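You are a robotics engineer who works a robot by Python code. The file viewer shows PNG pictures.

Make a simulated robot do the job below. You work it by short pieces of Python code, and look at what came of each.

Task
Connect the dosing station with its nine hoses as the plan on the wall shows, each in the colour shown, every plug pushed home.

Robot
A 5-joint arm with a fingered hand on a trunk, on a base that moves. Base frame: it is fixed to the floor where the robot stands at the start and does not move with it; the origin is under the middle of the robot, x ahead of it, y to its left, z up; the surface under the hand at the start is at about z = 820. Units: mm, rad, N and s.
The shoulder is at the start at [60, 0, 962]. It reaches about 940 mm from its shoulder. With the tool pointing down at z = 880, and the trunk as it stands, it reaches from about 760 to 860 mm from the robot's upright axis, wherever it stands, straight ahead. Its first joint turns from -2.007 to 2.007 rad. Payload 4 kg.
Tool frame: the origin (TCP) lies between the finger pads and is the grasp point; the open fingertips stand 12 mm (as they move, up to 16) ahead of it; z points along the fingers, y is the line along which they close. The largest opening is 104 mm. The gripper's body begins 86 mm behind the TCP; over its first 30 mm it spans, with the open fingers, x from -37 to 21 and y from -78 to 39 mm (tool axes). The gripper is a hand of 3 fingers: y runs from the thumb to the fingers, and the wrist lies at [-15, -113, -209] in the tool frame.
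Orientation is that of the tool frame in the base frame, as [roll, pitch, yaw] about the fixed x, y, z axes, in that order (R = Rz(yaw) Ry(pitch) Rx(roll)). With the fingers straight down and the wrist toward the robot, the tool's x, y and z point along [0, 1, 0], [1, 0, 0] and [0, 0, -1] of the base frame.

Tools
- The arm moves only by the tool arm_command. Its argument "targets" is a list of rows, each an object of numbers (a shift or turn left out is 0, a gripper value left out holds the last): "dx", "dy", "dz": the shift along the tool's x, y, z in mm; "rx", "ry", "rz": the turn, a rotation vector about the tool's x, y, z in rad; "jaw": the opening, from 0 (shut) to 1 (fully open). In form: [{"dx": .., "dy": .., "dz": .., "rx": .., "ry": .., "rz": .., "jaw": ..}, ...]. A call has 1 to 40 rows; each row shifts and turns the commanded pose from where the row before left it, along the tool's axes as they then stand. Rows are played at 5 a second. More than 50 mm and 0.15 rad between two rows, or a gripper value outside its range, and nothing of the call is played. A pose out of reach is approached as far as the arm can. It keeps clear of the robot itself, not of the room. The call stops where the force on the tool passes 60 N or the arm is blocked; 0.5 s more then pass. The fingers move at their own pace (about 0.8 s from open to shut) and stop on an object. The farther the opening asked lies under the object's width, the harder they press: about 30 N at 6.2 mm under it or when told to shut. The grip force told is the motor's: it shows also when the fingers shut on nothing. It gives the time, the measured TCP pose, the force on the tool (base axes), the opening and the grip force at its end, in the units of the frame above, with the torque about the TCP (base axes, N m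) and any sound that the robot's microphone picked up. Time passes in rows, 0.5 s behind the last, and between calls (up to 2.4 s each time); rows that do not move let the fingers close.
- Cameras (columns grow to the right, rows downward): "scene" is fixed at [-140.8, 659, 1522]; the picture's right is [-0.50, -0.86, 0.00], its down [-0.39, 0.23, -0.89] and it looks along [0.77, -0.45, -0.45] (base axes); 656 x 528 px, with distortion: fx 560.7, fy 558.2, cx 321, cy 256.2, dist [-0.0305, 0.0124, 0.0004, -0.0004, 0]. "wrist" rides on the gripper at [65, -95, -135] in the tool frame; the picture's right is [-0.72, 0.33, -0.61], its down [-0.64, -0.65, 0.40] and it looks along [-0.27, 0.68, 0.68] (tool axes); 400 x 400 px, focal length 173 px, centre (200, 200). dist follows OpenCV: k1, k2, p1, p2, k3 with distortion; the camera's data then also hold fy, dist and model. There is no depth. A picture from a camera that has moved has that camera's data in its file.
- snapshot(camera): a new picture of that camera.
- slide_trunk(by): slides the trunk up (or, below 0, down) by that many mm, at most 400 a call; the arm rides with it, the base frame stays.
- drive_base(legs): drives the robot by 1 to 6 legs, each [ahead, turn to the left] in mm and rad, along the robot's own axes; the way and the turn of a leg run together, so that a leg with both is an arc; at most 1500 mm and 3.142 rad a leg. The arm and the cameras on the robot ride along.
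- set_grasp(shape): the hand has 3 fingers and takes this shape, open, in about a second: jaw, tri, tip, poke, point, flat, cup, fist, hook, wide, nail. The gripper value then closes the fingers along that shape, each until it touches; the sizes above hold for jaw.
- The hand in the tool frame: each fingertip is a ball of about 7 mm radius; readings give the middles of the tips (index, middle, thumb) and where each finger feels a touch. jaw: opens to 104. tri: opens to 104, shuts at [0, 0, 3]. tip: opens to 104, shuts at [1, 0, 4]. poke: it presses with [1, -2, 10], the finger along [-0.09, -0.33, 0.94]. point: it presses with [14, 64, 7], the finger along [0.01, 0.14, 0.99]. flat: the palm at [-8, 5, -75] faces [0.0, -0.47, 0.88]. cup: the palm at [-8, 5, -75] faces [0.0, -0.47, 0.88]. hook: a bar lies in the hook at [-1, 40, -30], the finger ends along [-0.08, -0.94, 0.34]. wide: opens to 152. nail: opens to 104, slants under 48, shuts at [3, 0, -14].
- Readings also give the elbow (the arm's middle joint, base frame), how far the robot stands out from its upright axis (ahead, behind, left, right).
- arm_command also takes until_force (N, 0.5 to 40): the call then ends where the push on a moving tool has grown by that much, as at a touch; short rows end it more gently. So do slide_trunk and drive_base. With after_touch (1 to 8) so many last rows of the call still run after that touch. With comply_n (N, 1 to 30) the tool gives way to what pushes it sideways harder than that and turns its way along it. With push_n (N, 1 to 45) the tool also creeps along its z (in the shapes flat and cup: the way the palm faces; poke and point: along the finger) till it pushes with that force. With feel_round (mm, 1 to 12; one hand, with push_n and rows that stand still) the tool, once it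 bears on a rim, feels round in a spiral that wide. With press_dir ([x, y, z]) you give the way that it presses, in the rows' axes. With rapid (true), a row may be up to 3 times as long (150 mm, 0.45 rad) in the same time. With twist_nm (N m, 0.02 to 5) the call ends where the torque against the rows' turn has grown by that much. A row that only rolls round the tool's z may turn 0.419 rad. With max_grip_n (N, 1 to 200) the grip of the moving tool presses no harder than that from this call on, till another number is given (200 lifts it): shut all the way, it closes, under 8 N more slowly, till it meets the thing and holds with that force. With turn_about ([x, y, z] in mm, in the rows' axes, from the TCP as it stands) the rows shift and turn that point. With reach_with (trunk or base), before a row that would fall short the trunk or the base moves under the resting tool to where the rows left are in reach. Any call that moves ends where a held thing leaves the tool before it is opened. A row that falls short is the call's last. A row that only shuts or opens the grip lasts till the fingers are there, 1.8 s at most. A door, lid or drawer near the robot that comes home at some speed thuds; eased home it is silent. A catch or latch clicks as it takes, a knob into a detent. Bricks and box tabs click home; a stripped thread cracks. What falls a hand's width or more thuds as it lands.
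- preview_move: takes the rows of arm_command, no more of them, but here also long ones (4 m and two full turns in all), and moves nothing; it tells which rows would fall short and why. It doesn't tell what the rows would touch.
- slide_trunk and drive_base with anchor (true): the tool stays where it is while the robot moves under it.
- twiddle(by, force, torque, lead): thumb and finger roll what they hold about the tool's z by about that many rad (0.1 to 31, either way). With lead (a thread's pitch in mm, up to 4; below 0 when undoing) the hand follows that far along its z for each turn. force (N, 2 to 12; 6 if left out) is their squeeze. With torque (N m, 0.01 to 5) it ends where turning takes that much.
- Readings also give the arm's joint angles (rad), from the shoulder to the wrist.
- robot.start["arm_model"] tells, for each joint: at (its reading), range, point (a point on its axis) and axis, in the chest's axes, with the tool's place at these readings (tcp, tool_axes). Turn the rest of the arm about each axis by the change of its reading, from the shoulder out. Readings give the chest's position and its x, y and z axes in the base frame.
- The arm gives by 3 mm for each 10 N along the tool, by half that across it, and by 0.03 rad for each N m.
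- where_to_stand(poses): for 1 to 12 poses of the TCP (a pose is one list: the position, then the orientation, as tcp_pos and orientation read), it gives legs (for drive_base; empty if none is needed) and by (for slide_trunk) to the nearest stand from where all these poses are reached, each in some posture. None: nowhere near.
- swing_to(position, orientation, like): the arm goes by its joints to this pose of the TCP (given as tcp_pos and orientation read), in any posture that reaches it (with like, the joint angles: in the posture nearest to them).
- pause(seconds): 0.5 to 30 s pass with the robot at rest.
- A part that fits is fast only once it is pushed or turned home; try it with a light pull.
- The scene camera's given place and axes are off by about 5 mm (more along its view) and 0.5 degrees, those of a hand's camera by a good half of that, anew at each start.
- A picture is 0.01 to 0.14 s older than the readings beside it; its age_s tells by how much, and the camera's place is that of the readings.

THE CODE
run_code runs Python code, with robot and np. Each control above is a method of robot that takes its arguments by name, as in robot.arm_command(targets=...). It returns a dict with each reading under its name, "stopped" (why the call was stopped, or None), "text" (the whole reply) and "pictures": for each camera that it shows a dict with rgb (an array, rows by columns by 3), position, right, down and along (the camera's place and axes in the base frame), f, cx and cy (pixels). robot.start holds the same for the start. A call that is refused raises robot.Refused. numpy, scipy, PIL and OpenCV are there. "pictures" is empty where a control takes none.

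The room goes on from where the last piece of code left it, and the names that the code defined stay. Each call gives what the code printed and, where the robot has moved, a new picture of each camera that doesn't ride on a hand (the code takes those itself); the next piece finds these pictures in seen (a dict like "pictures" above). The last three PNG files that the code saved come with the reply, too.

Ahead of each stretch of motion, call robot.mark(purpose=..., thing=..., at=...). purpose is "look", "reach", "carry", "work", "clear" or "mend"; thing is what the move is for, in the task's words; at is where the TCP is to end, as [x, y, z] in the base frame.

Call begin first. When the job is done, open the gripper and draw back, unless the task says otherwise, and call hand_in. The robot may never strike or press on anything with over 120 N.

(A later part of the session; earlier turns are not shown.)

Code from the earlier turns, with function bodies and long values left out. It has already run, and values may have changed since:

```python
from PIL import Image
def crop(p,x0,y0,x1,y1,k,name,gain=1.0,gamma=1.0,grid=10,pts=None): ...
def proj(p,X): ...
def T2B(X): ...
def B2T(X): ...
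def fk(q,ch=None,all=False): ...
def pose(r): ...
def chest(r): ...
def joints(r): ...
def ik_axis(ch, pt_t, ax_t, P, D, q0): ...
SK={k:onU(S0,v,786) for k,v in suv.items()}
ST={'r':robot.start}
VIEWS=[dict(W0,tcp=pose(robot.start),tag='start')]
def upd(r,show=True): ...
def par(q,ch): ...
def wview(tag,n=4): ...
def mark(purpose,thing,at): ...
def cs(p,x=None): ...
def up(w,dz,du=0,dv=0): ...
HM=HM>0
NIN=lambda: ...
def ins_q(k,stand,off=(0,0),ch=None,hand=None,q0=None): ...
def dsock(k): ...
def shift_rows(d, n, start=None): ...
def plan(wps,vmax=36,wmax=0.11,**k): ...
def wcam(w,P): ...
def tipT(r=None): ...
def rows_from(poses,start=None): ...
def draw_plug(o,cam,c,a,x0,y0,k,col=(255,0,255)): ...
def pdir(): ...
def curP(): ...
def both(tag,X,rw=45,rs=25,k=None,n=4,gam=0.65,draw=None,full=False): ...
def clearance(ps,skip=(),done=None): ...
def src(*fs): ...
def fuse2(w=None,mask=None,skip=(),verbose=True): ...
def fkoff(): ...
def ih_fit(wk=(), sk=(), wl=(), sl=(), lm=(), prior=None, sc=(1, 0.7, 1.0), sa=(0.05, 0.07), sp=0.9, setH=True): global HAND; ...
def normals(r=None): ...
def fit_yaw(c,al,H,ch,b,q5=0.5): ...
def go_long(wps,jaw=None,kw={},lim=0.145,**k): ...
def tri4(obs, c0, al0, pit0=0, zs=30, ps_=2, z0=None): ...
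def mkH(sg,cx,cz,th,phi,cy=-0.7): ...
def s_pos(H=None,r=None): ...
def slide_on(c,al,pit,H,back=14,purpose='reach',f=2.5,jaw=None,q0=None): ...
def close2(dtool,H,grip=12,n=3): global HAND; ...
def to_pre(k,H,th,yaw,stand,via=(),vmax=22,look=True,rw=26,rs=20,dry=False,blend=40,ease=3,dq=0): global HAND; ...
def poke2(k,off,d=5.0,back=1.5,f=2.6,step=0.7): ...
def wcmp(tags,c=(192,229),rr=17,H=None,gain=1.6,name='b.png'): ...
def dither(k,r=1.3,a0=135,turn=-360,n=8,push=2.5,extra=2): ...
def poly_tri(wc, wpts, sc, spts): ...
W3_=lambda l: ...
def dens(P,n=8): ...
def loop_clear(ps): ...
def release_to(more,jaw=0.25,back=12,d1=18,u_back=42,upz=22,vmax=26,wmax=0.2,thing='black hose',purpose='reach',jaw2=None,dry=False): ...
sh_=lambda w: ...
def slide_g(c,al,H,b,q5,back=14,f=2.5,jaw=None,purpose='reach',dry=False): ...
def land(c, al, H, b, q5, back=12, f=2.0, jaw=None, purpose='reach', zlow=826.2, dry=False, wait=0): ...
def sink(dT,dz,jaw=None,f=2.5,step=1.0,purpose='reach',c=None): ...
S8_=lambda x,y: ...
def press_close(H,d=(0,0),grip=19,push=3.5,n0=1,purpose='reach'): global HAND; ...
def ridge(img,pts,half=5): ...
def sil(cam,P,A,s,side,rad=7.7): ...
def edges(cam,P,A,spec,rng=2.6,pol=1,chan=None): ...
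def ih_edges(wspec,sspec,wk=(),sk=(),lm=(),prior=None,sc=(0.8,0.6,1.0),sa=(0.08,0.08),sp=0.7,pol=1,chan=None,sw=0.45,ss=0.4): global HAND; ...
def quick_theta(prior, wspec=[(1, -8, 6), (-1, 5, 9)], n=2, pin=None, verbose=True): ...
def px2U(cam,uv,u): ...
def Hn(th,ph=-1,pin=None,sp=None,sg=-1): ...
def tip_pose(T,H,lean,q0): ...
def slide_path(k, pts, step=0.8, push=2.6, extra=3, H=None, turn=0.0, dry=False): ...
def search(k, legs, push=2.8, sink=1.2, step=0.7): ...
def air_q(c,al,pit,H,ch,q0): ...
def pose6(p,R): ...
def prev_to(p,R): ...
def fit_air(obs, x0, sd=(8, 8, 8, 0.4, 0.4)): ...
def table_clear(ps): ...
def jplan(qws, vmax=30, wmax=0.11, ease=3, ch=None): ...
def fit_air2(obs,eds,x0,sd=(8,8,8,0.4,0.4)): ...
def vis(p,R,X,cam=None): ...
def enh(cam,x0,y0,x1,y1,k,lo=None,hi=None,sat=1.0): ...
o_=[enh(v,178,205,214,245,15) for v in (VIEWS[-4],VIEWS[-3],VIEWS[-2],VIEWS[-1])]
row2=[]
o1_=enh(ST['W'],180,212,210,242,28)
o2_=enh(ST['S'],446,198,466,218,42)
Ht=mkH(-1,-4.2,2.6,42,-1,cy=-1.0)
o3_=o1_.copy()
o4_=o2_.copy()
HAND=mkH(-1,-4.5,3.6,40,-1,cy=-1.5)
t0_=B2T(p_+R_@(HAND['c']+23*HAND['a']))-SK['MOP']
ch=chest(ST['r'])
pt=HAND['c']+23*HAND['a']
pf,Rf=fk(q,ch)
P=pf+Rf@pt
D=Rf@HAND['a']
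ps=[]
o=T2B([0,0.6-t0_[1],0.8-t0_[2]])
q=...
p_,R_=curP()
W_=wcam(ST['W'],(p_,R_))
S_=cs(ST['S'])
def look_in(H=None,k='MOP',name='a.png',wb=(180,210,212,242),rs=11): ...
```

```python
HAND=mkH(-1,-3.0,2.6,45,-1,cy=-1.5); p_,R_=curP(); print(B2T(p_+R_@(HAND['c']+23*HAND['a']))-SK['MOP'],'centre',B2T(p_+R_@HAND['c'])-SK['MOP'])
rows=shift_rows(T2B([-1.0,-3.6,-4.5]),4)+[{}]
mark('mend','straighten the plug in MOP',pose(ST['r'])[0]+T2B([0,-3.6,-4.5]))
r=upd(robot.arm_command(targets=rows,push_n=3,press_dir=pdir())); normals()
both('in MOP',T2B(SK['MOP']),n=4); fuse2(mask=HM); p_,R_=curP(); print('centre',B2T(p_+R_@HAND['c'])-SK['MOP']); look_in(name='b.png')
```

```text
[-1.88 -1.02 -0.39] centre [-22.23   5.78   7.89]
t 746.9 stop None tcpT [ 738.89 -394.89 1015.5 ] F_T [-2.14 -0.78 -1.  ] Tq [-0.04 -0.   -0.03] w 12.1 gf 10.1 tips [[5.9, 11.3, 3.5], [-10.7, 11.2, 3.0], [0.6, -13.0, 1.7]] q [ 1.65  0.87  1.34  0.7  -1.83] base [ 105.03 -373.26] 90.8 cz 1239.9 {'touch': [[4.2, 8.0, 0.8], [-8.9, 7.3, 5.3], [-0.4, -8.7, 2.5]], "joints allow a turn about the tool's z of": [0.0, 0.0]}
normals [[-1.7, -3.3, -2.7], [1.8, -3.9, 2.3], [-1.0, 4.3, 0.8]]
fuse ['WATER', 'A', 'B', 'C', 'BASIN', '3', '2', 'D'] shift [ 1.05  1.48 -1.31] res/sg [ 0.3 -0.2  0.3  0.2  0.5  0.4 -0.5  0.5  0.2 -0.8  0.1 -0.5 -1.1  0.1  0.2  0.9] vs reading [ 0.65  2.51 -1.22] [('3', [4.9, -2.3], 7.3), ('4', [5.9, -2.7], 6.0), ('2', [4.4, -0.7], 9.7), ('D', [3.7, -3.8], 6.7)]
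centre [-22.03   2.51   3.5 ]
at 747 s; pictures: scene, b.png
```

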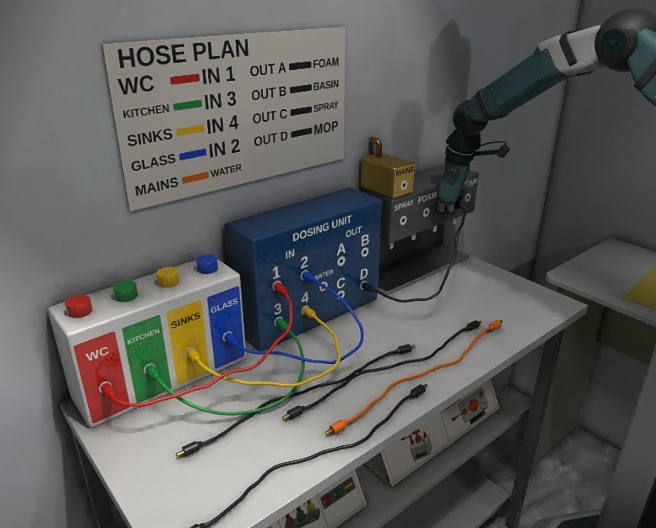

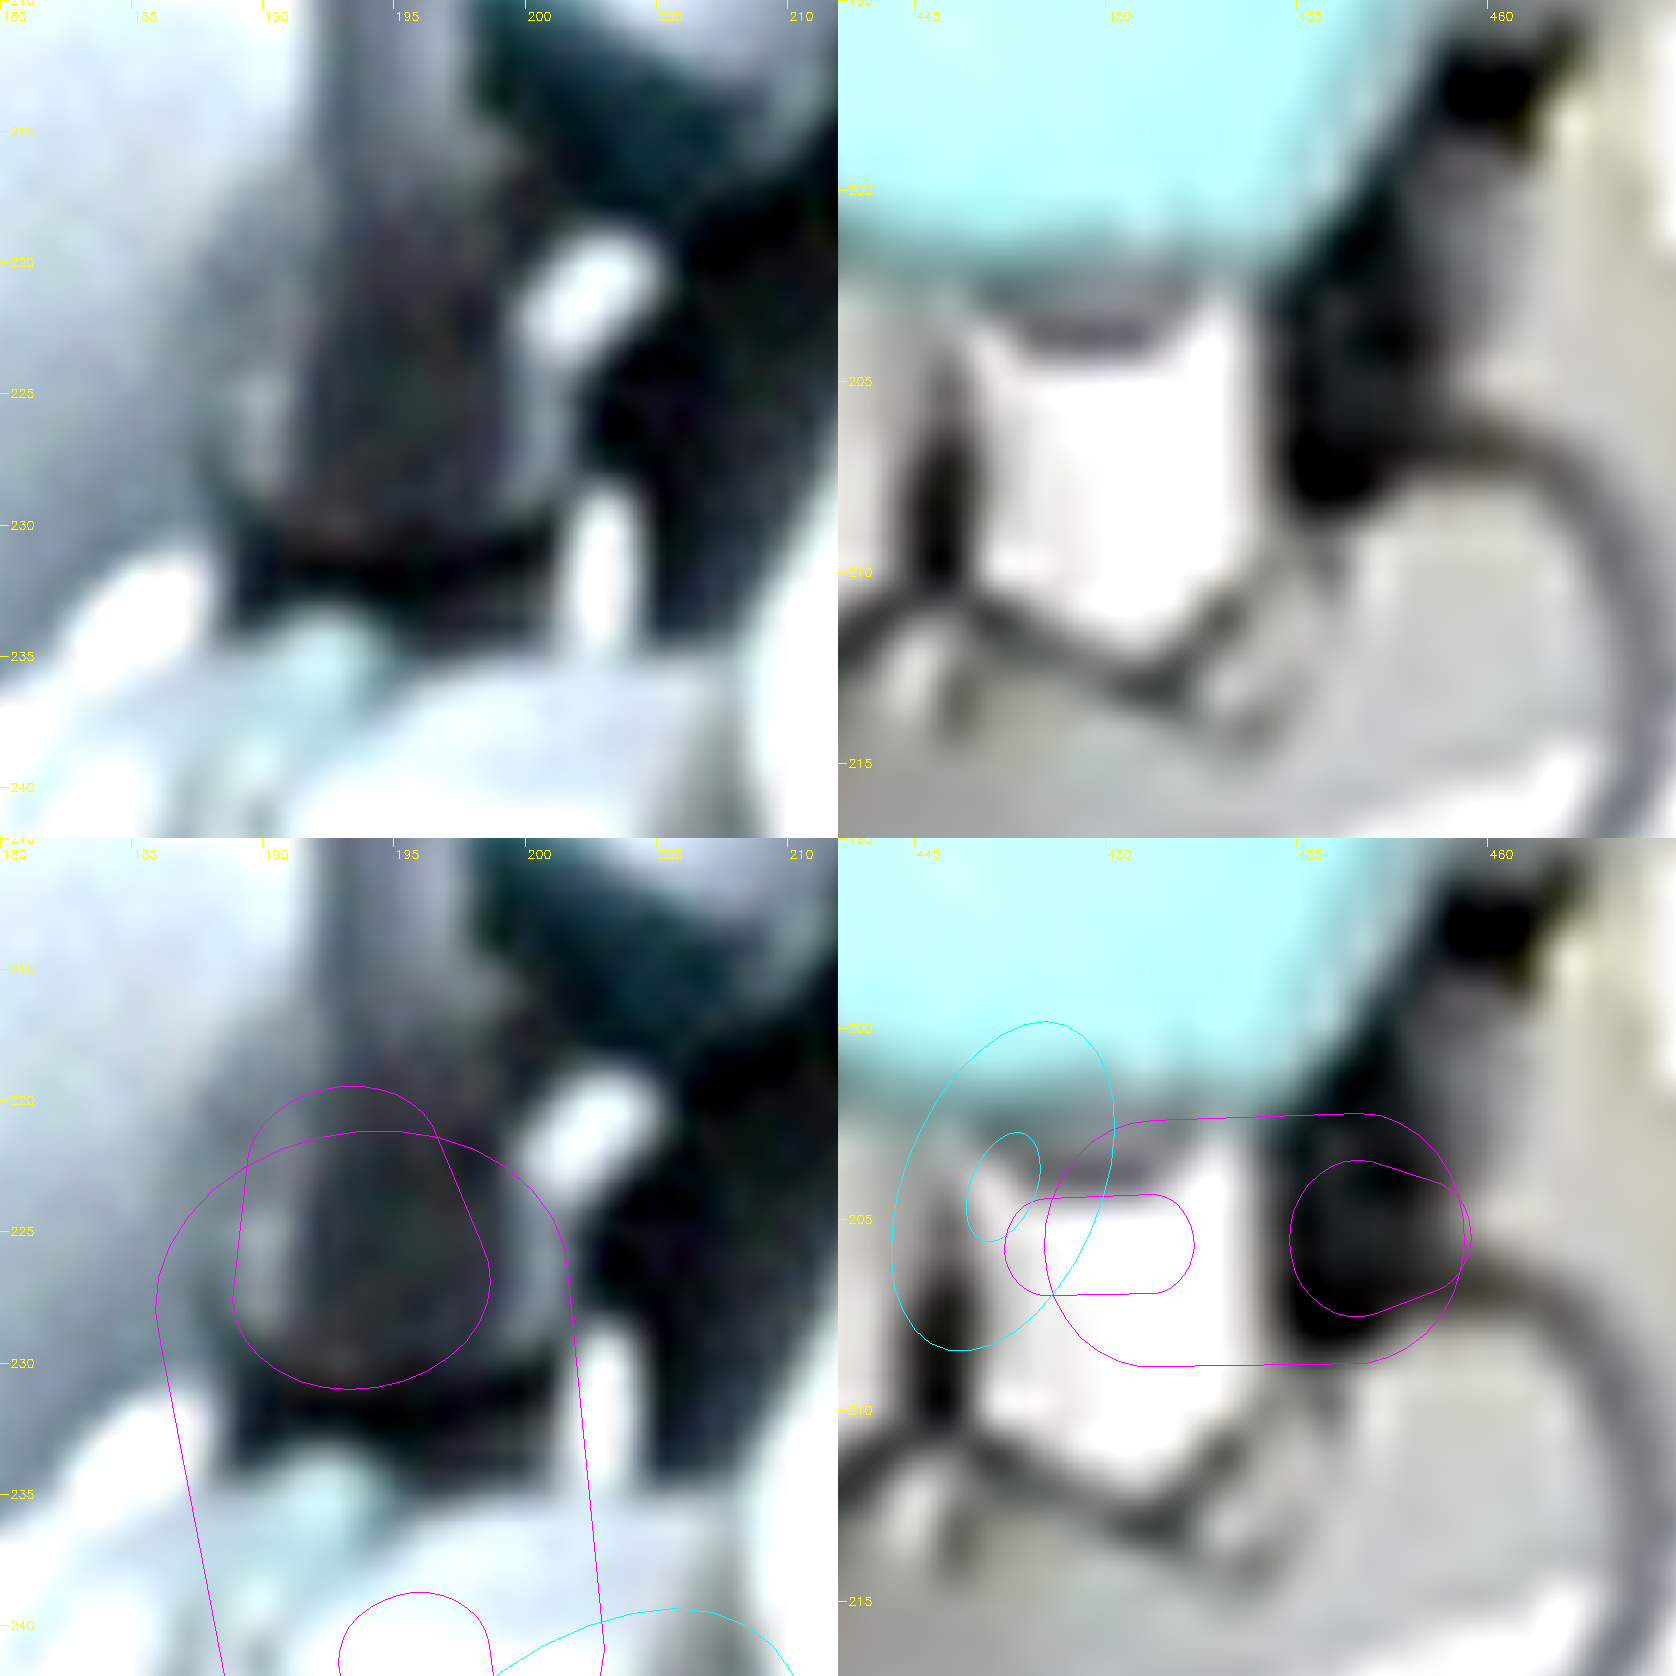

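```python
HAND=mkH(-1,-2.8,2.0,51,-1,cy=-0.8); look_in(name='a.png'); ch=chest(ST['r']); o_=fkoff(); print(o_)
for th_ in (45,52,60,70,80):
    Ht=mkH(-1,-2.8,2.0,th_,-1,cy=-0.8); q=ins_q('MOP',3,hand=Ht,q0=joints(ST['r'])); p_,R_=fk(q,ch); X=p_+R_@(Ht['c']+20*Ht['a'])
    print(th_,q.round(2),'roll',np.degrees(np.arcsin(-R_[2,1])).round(),'vis',vis(p_,R_,X),clearance([fk(ins_q('MOP',-14,hand=Ht,q0=q),ch)]),B2T(R_.T).round(2).tolist())
```

```text
[ 1.29  1.   -1.84]
45 [ 1.65  0.74  1.77  0.04 -2.2 ] roll 50.0 vis (6.5, 14) {'disp': (-2.4, 1)} [[-0.71, -0.54, -0.45], [-0.01, 0.65, -0.76], [0.7, -0.54, -0.47]]
52 [ 1.66  0.74  1.84 -0.1  -2.33] roll 54.0 vis (7.4, 1) {'disp': (-1.8, 1)} [[-0.62, -0.64, -0.45], [-0.01, 0.58, -0.81], [0.79, -0.5, -0.37]]
60 [ 1.66  0.75  1.9  -0.26 -2.49] roll 61.0 vis (8.6, 1) {'disp': (-1.0, 1)} [[-0.5, -0.76, -0.42], [-0.01, 0.49, -0.87], [0.86, -0.43, -0.26]]
70 [ 1.67  0.78  1.95 -0.42 -2.73] roll 71.0 vis (10.5, 1) {'disp': (0.2, 1)} [[-0.35, -0.89, -0.3], [-0.02, 0.32, -0.95], [0.94, -0.32, -0.13]]
Traceback (most recent call last):
  File "code505", line 3, in <module>
    Ht=mkH(-1,-2.8,2.0,th_,-1,cy=-0.8); q=ins_q('MOP',3,hand=Ht,q0=joints(ST['r'])); p_,R_=fk(q,ch); X=p_+R_@(Ht['c']+20*Ht['a'])
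                                          ~~~~~^^^^^^^^^^^^^^^^^^^^^^^^^^^^^^^^^^^^
  File "code24", line 21, in ins_q
    assert e<0.05,(q,e); return q
           ^^^^^^
AssertionError: (array([ 1.69,  0.8 ,  1.97, -0.53, -3.  ]), np.float64(1.3119475266349108))
at 747 s; pictures: a.png
```

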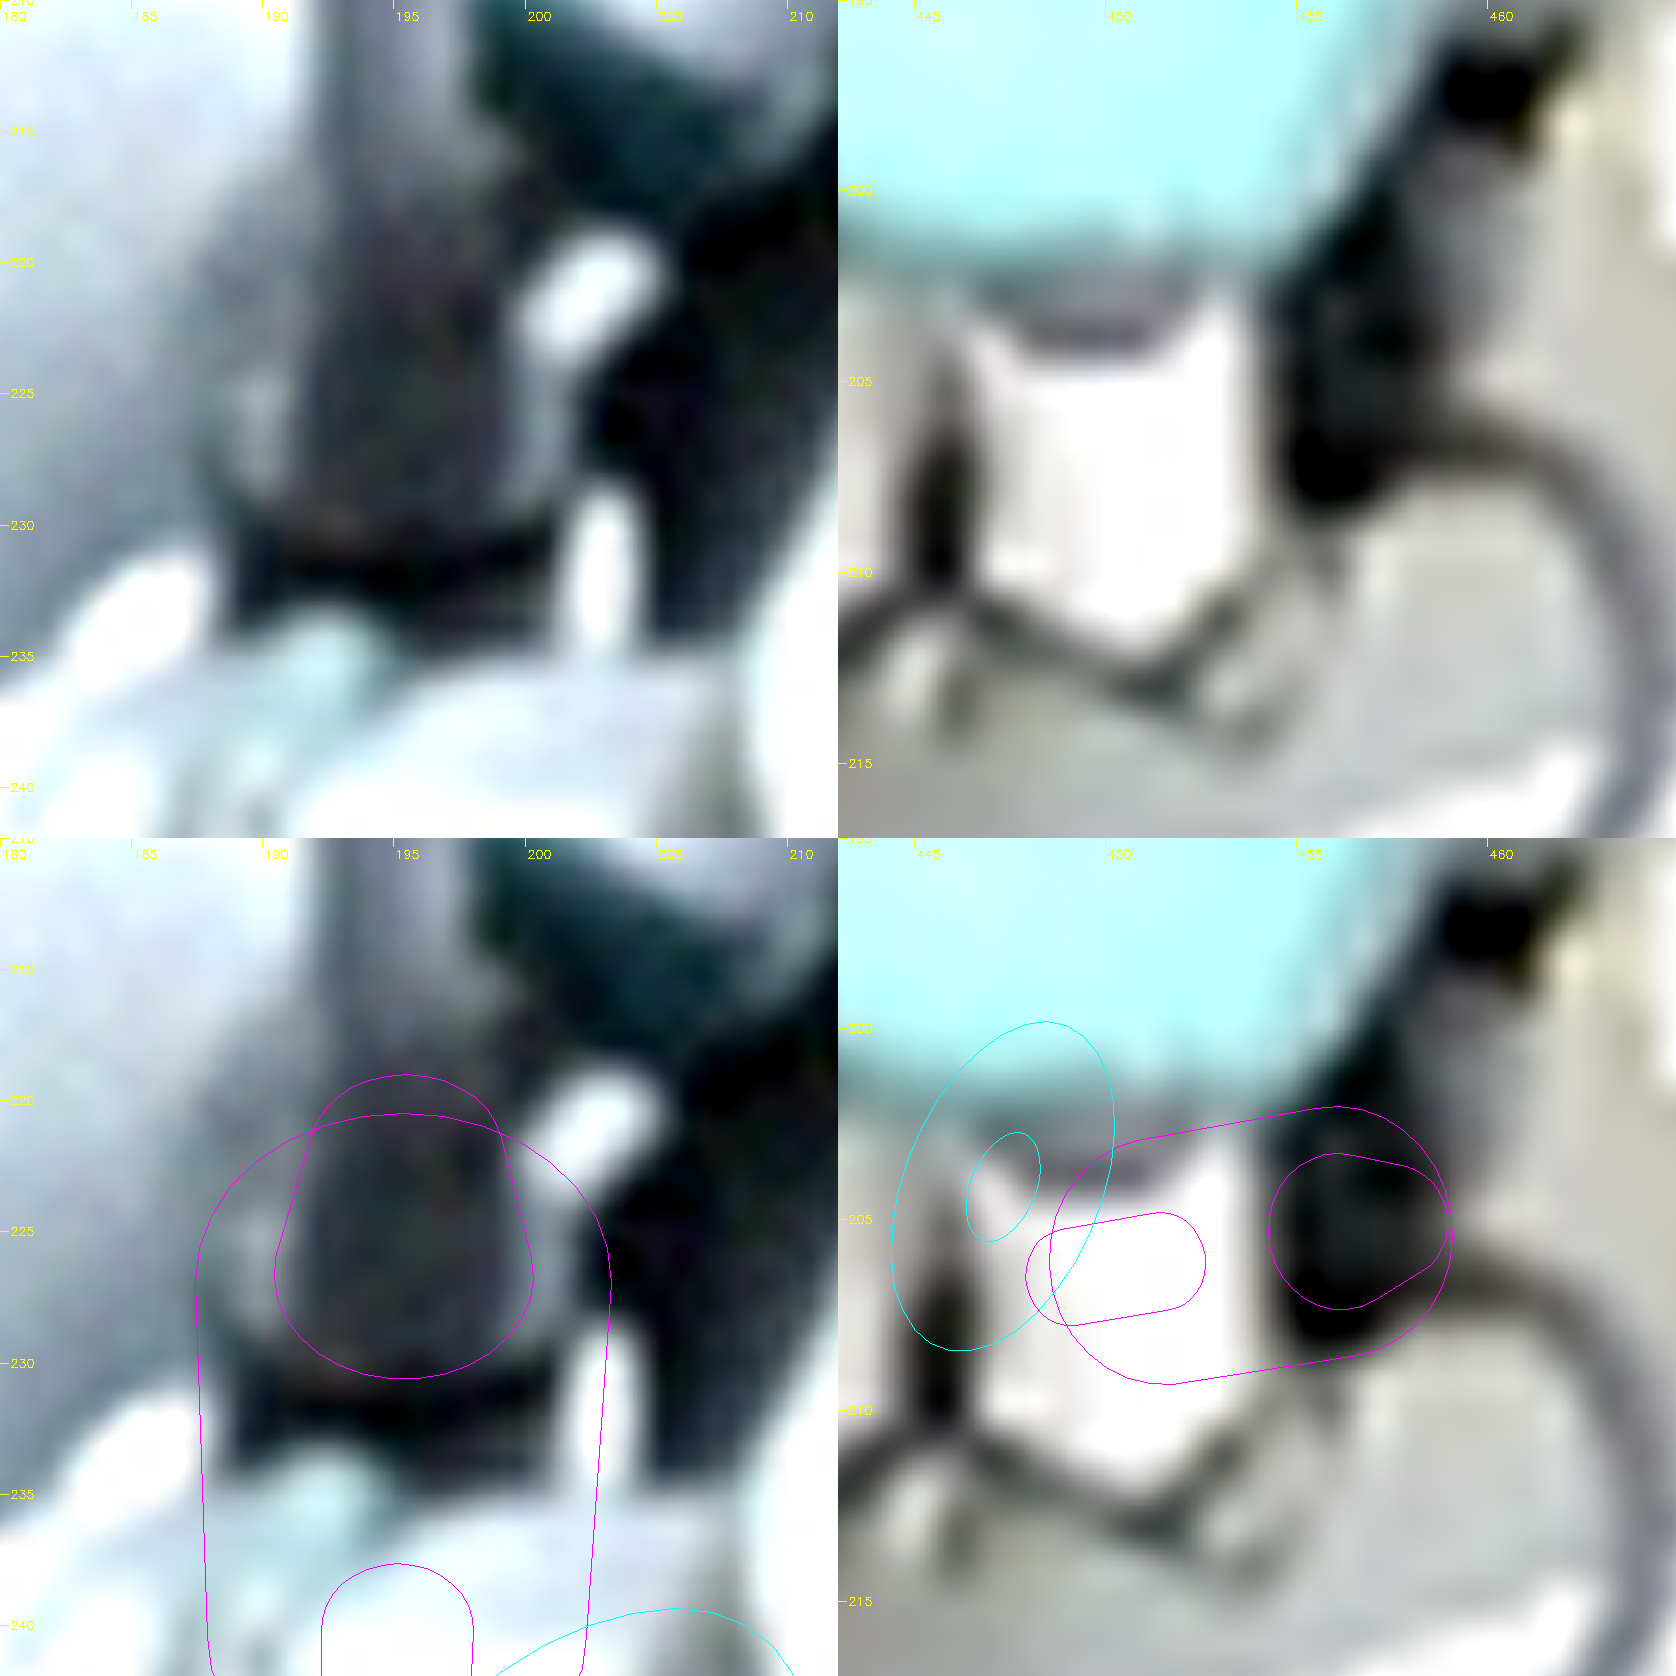

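```python
Ht=mkH(-1,-3.0,2.2,55,-1,cy=-0.8); q0=joints(ST['r']); q=ins_q('MOP',3.5+o_[0],off=(-o_[1],-o_[2]),hand=Ht,q0=q0); g=par(q,ch); g0=par(q0,ch)
qs,ps=plan([up(g0+(g-g0)*0.15,0,-4),g],vmax=12,wmax=0.12,blend=3,ease=1.3); print(len(qs),[ (B2T(p+R@(HAND['c']+23*HAND['a']))-SK['MOP']).round(1).tolist() for p,R in ps],clearance(ps))
mark('mend','square the tilted plug to MOP',g[:3]); r=upd(robot.arm_command(targets=rows_from(ps,start=fk(q0,ch)))); normals(); HAND=Ht
both('in MOP',T2B(SK['MOP']),n=4); fuse2(mask=HM); p_,R_=curP(); print('tip',B2T(p_+R_@(HAND['c']+23*HAND['a']))-SK['MOP']); look_in(name='b.png',rs=13)
```

```text
8 [[-6.1, -5.4, -4.1], [-7.4, -4.6, -3.1], [-7.4, -3.7, -1.9], [-7.2, -2.8, -0.8], [-7.2, -1.9, 0.3], [-7.4, -1.0, 1.4], [-7.9, -0.1, 2.3], [-8.1, 0.3, 2.7]] {'disp': (10.3, 1)}
t 749.4 stop None tcpT [ 731.6  -398.82 1010.4 ] F_T [ 0.05 -0.31  0.  ] Tq [-0.01 -0.03 -0.01] w 11.7 gf 10.2 tips [[6.5, 9.8, 4.2], [-10.2, 11.7, 3.8], [-0.5, -14.3, 2.5]] q [ 1.66  0.73  1.88 -0.18 -2.39] base [ 105.03 -373.26] 90.8 cz 1239.9 {'touch': [[4.3, 7.2, 1.2], [-9.6, 6.9, 4.6], [-0.7, -7.7, 2.8]], "joints allow a turn about the tool's z of": [0.0, 0.0]}
normals [[-2.2, -2.6, -3.0], [0.6, -4.8, 0.8], [-0.2, 6.6, 0.3]]
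fuse ['WATER', 'C', 'BASIN', '4'] shift [ 0.43  0.99 -0.55] res/sg [ 0.3  0.3 -0.2  0.3  0.4 -0.4 -0.5  0. ] vs reading [-0.13  0.52 -0.45] [('4', [1.9, -0.8], 5.5)]
tip [-7.23 -0.88  0.98]
at 749 s; pictures: scene, b.png
```

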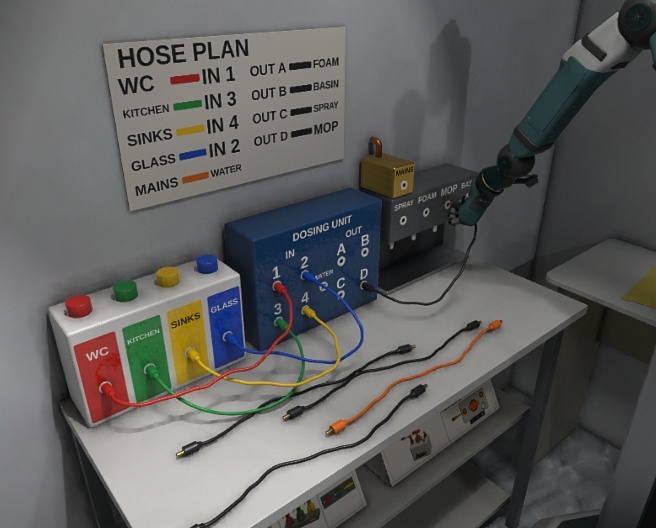

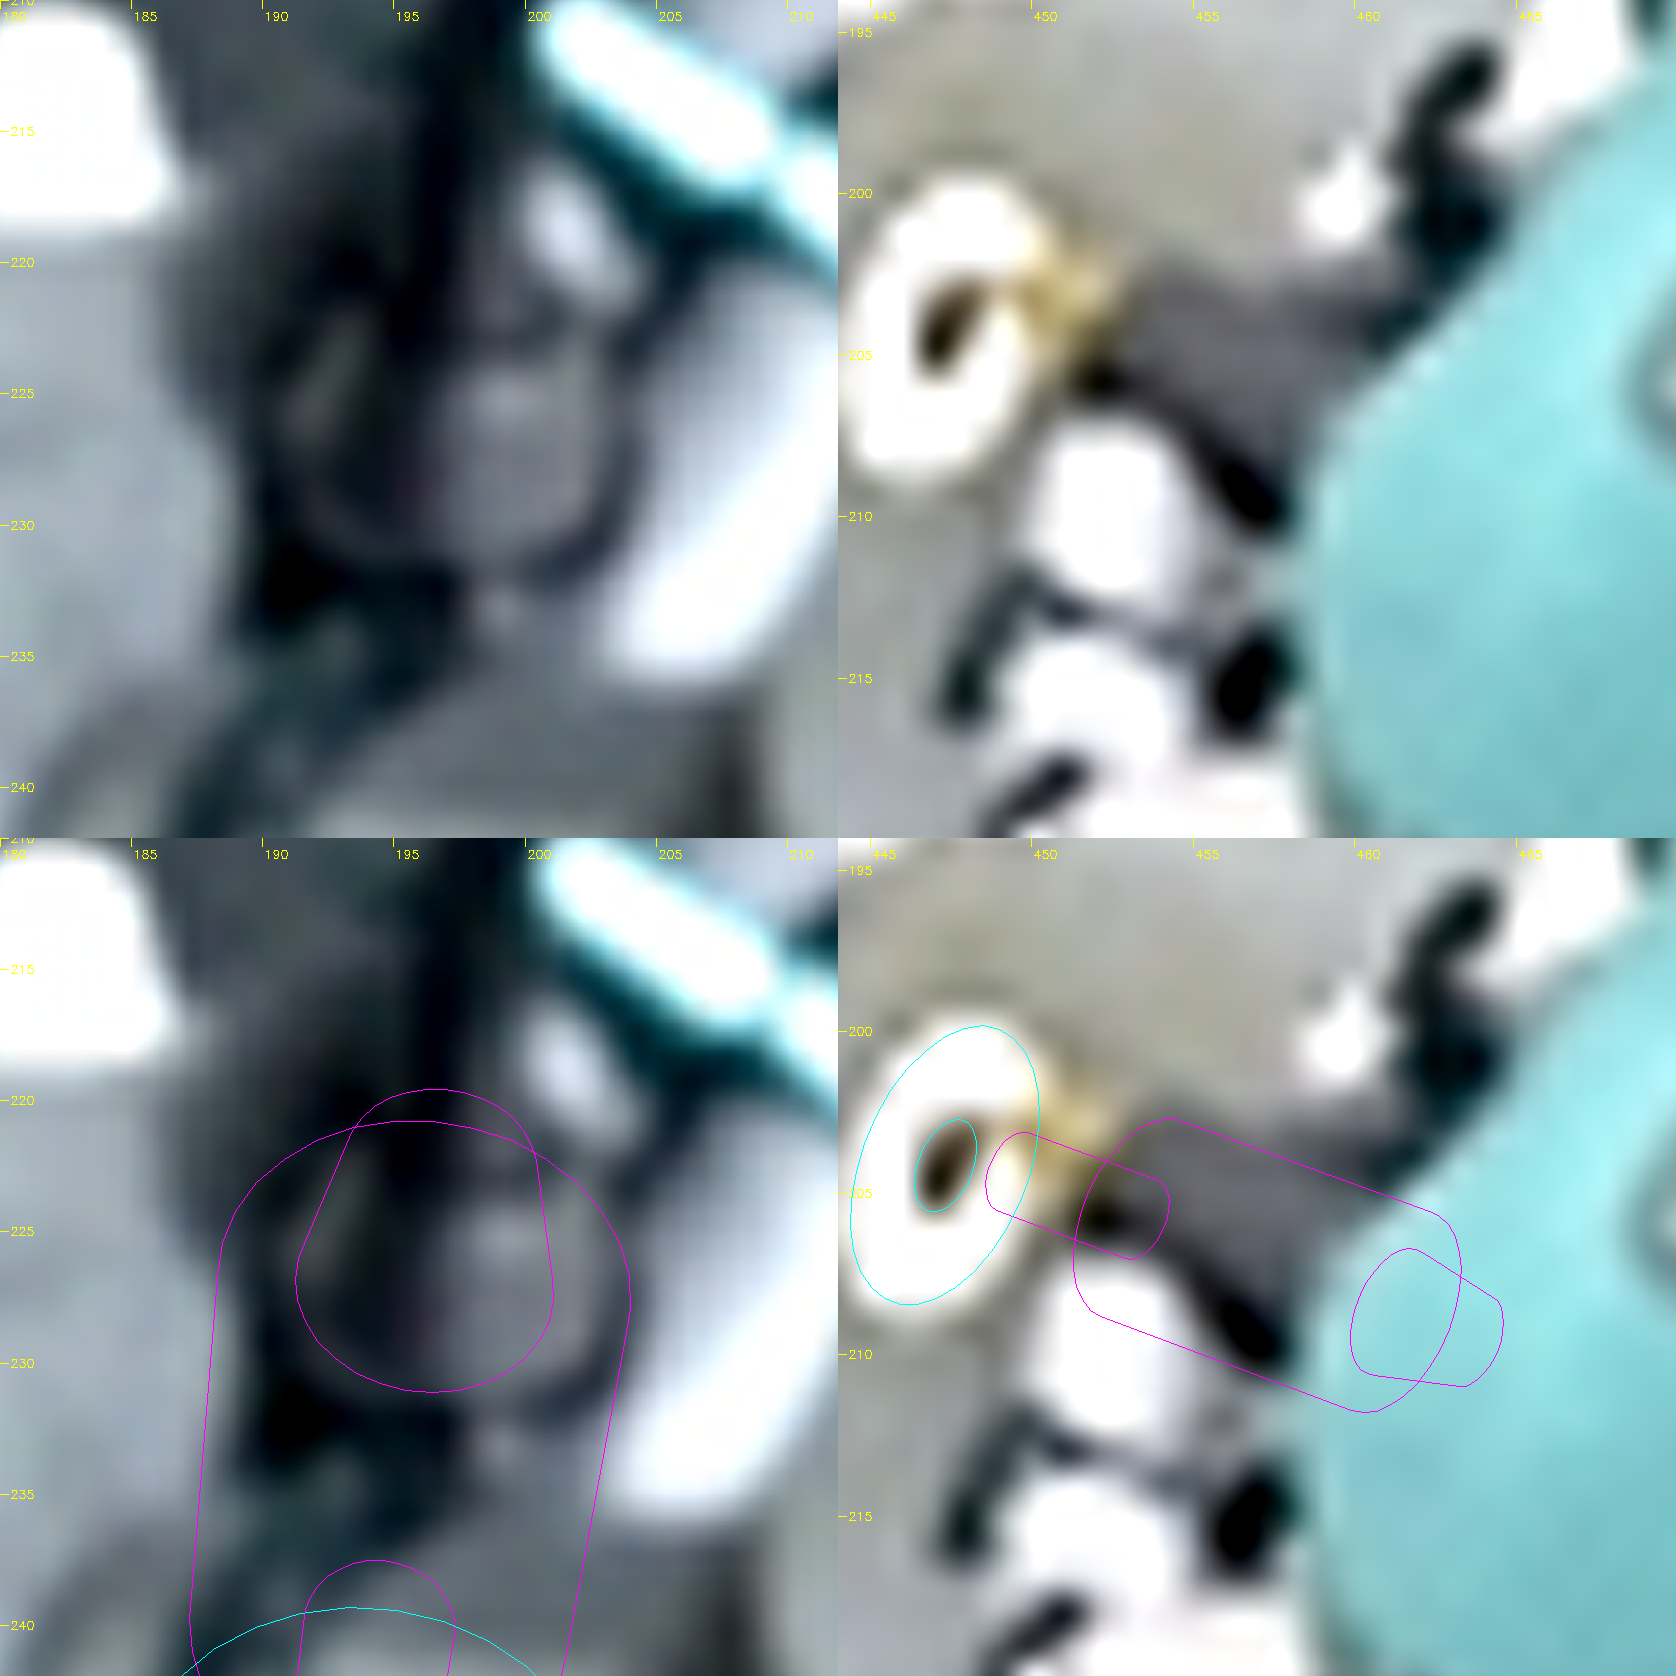

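```python
both('in MOP',T2B(SK['MOP']),n=16); fuse2(mask=HM); p_,R_=curP(); S_=cs(ST['S'])
o1_=enh(ST['S'],442,195,462,213,48,lo=5,hi=150); 
bg_=None
for v in VIEWS[::-1]:
    if v.get('tag')=='high': bg_=v['scene']; break
o2_=enh(bg_,442,195,462,213,48,lo=5,hi=150)
d_=ST['S']['rgb'].astype(float)-bg_['rgb']; o3_=crop(dict(rgb=128+d_*2),442,195,462,213,48,None,grid=2)
o4_=o1_.copy(); draw_plug(o4_,S_,p_+R_@HAND['c'],R_@HAND['a'],442,195,48); dsock('MOP')(o4_,S_,442,195,48)
Image.fromarray(np.vstack([np.hstack([o1_,o2_]),np.hstack([o3_,o4_])])).save('a.png')
print(proj(S_,T2B(SK['MOP'])),proj(S_,T2B(SK['MOP']+np.array([[-7,0,0],[-7,3,0],[-7,0,3]]))))
enh_=enh(ST['W'],180,208,214,242,26); Image.fromarray(enh_).save('b.png')
```

```text
fuse ['WATER', 'C', 'BASIN', '4'] shift [ 0.42  0.99 -0.54] res/sg [ 0.3  0.3 -0.2  0.3  0.4 -0.4 -0.5  0.1] vs reading [-0.14  0.52 -0.44] [('4', [2.0, -0.9], 5.5)]
[[447.32 204.13]] [[449.54 204.92]
 [448.77 205.2 ]
 [449.66 203.79]]
at 749 s; pictures: a.png, b.png
```

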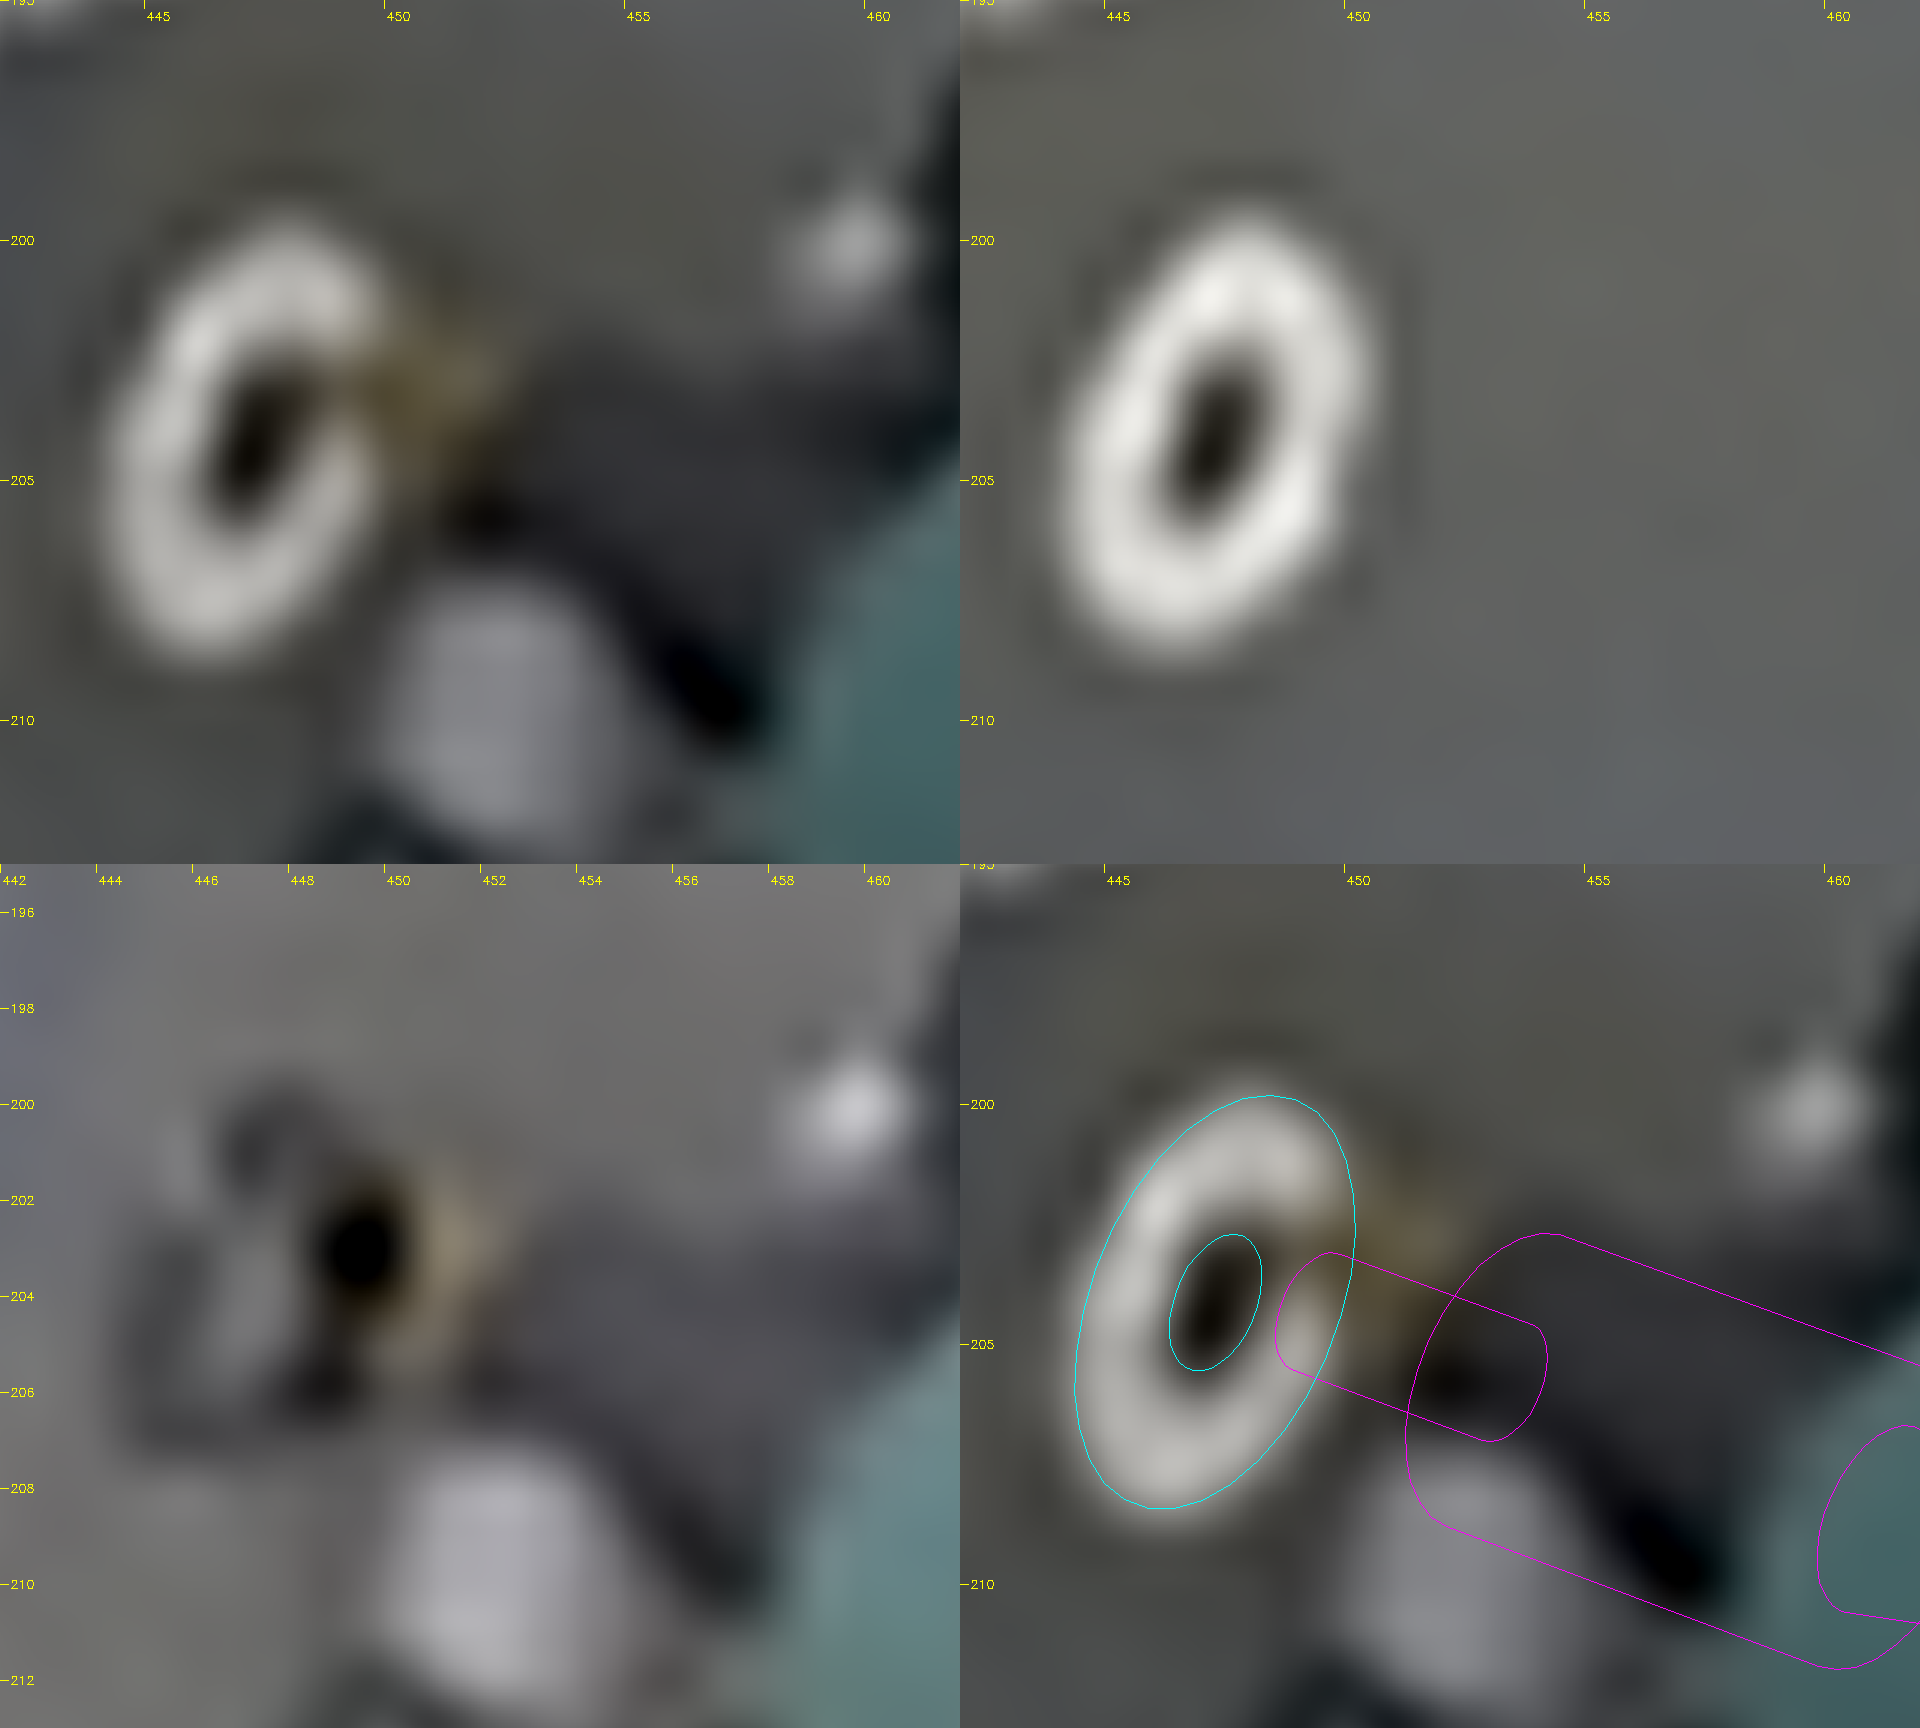

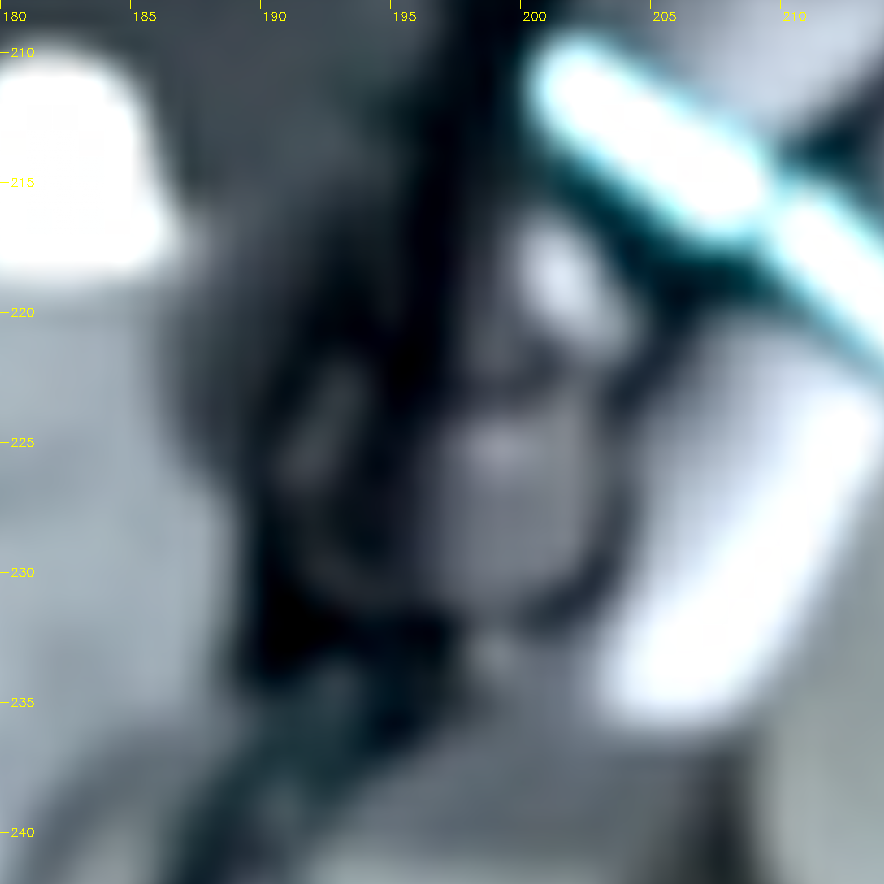

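```python
H8=ih_fit(sk=[(22.5,(449.5,203.05),0.3),(16,(451.4,203.8),0.5)],wk=[(-11,(197.0,226.7),0.4),(-18,(197.7,221.8),0.7)],prior=dict(HAND),sc=(1.2,0.8,1.2),sa=(0.2,0.4),sp=0.7)
p_,R_=curP(); print('tip',B2T(p_+R_@(HAND['c']+23*HAND['a']))-SK['MOP'],'centre',B2T(p_+R_@HAND['c'])-SK['MOP'],tipT()[1]); look_in(rs=13)
```

```text
c [-4.41 -0.46  1.91] yaw -8.5 theta 49.5 tip [-18.94  -3.85  19.41] +- [1.5  3.36] pose shift [0.42 0.2  0.24] res [-1.2  0.4 -0.2 -1.  -0.6  0.6  0.3  0.3  0.   0.3 -0.5  0.   0.4  0.   0.4  0.8]
tip [-6.54  0.53  5.19] centre [-29.24   0.78   1.48] [-0.63  9.3 ]
at 749 s; pictures: a.png
```

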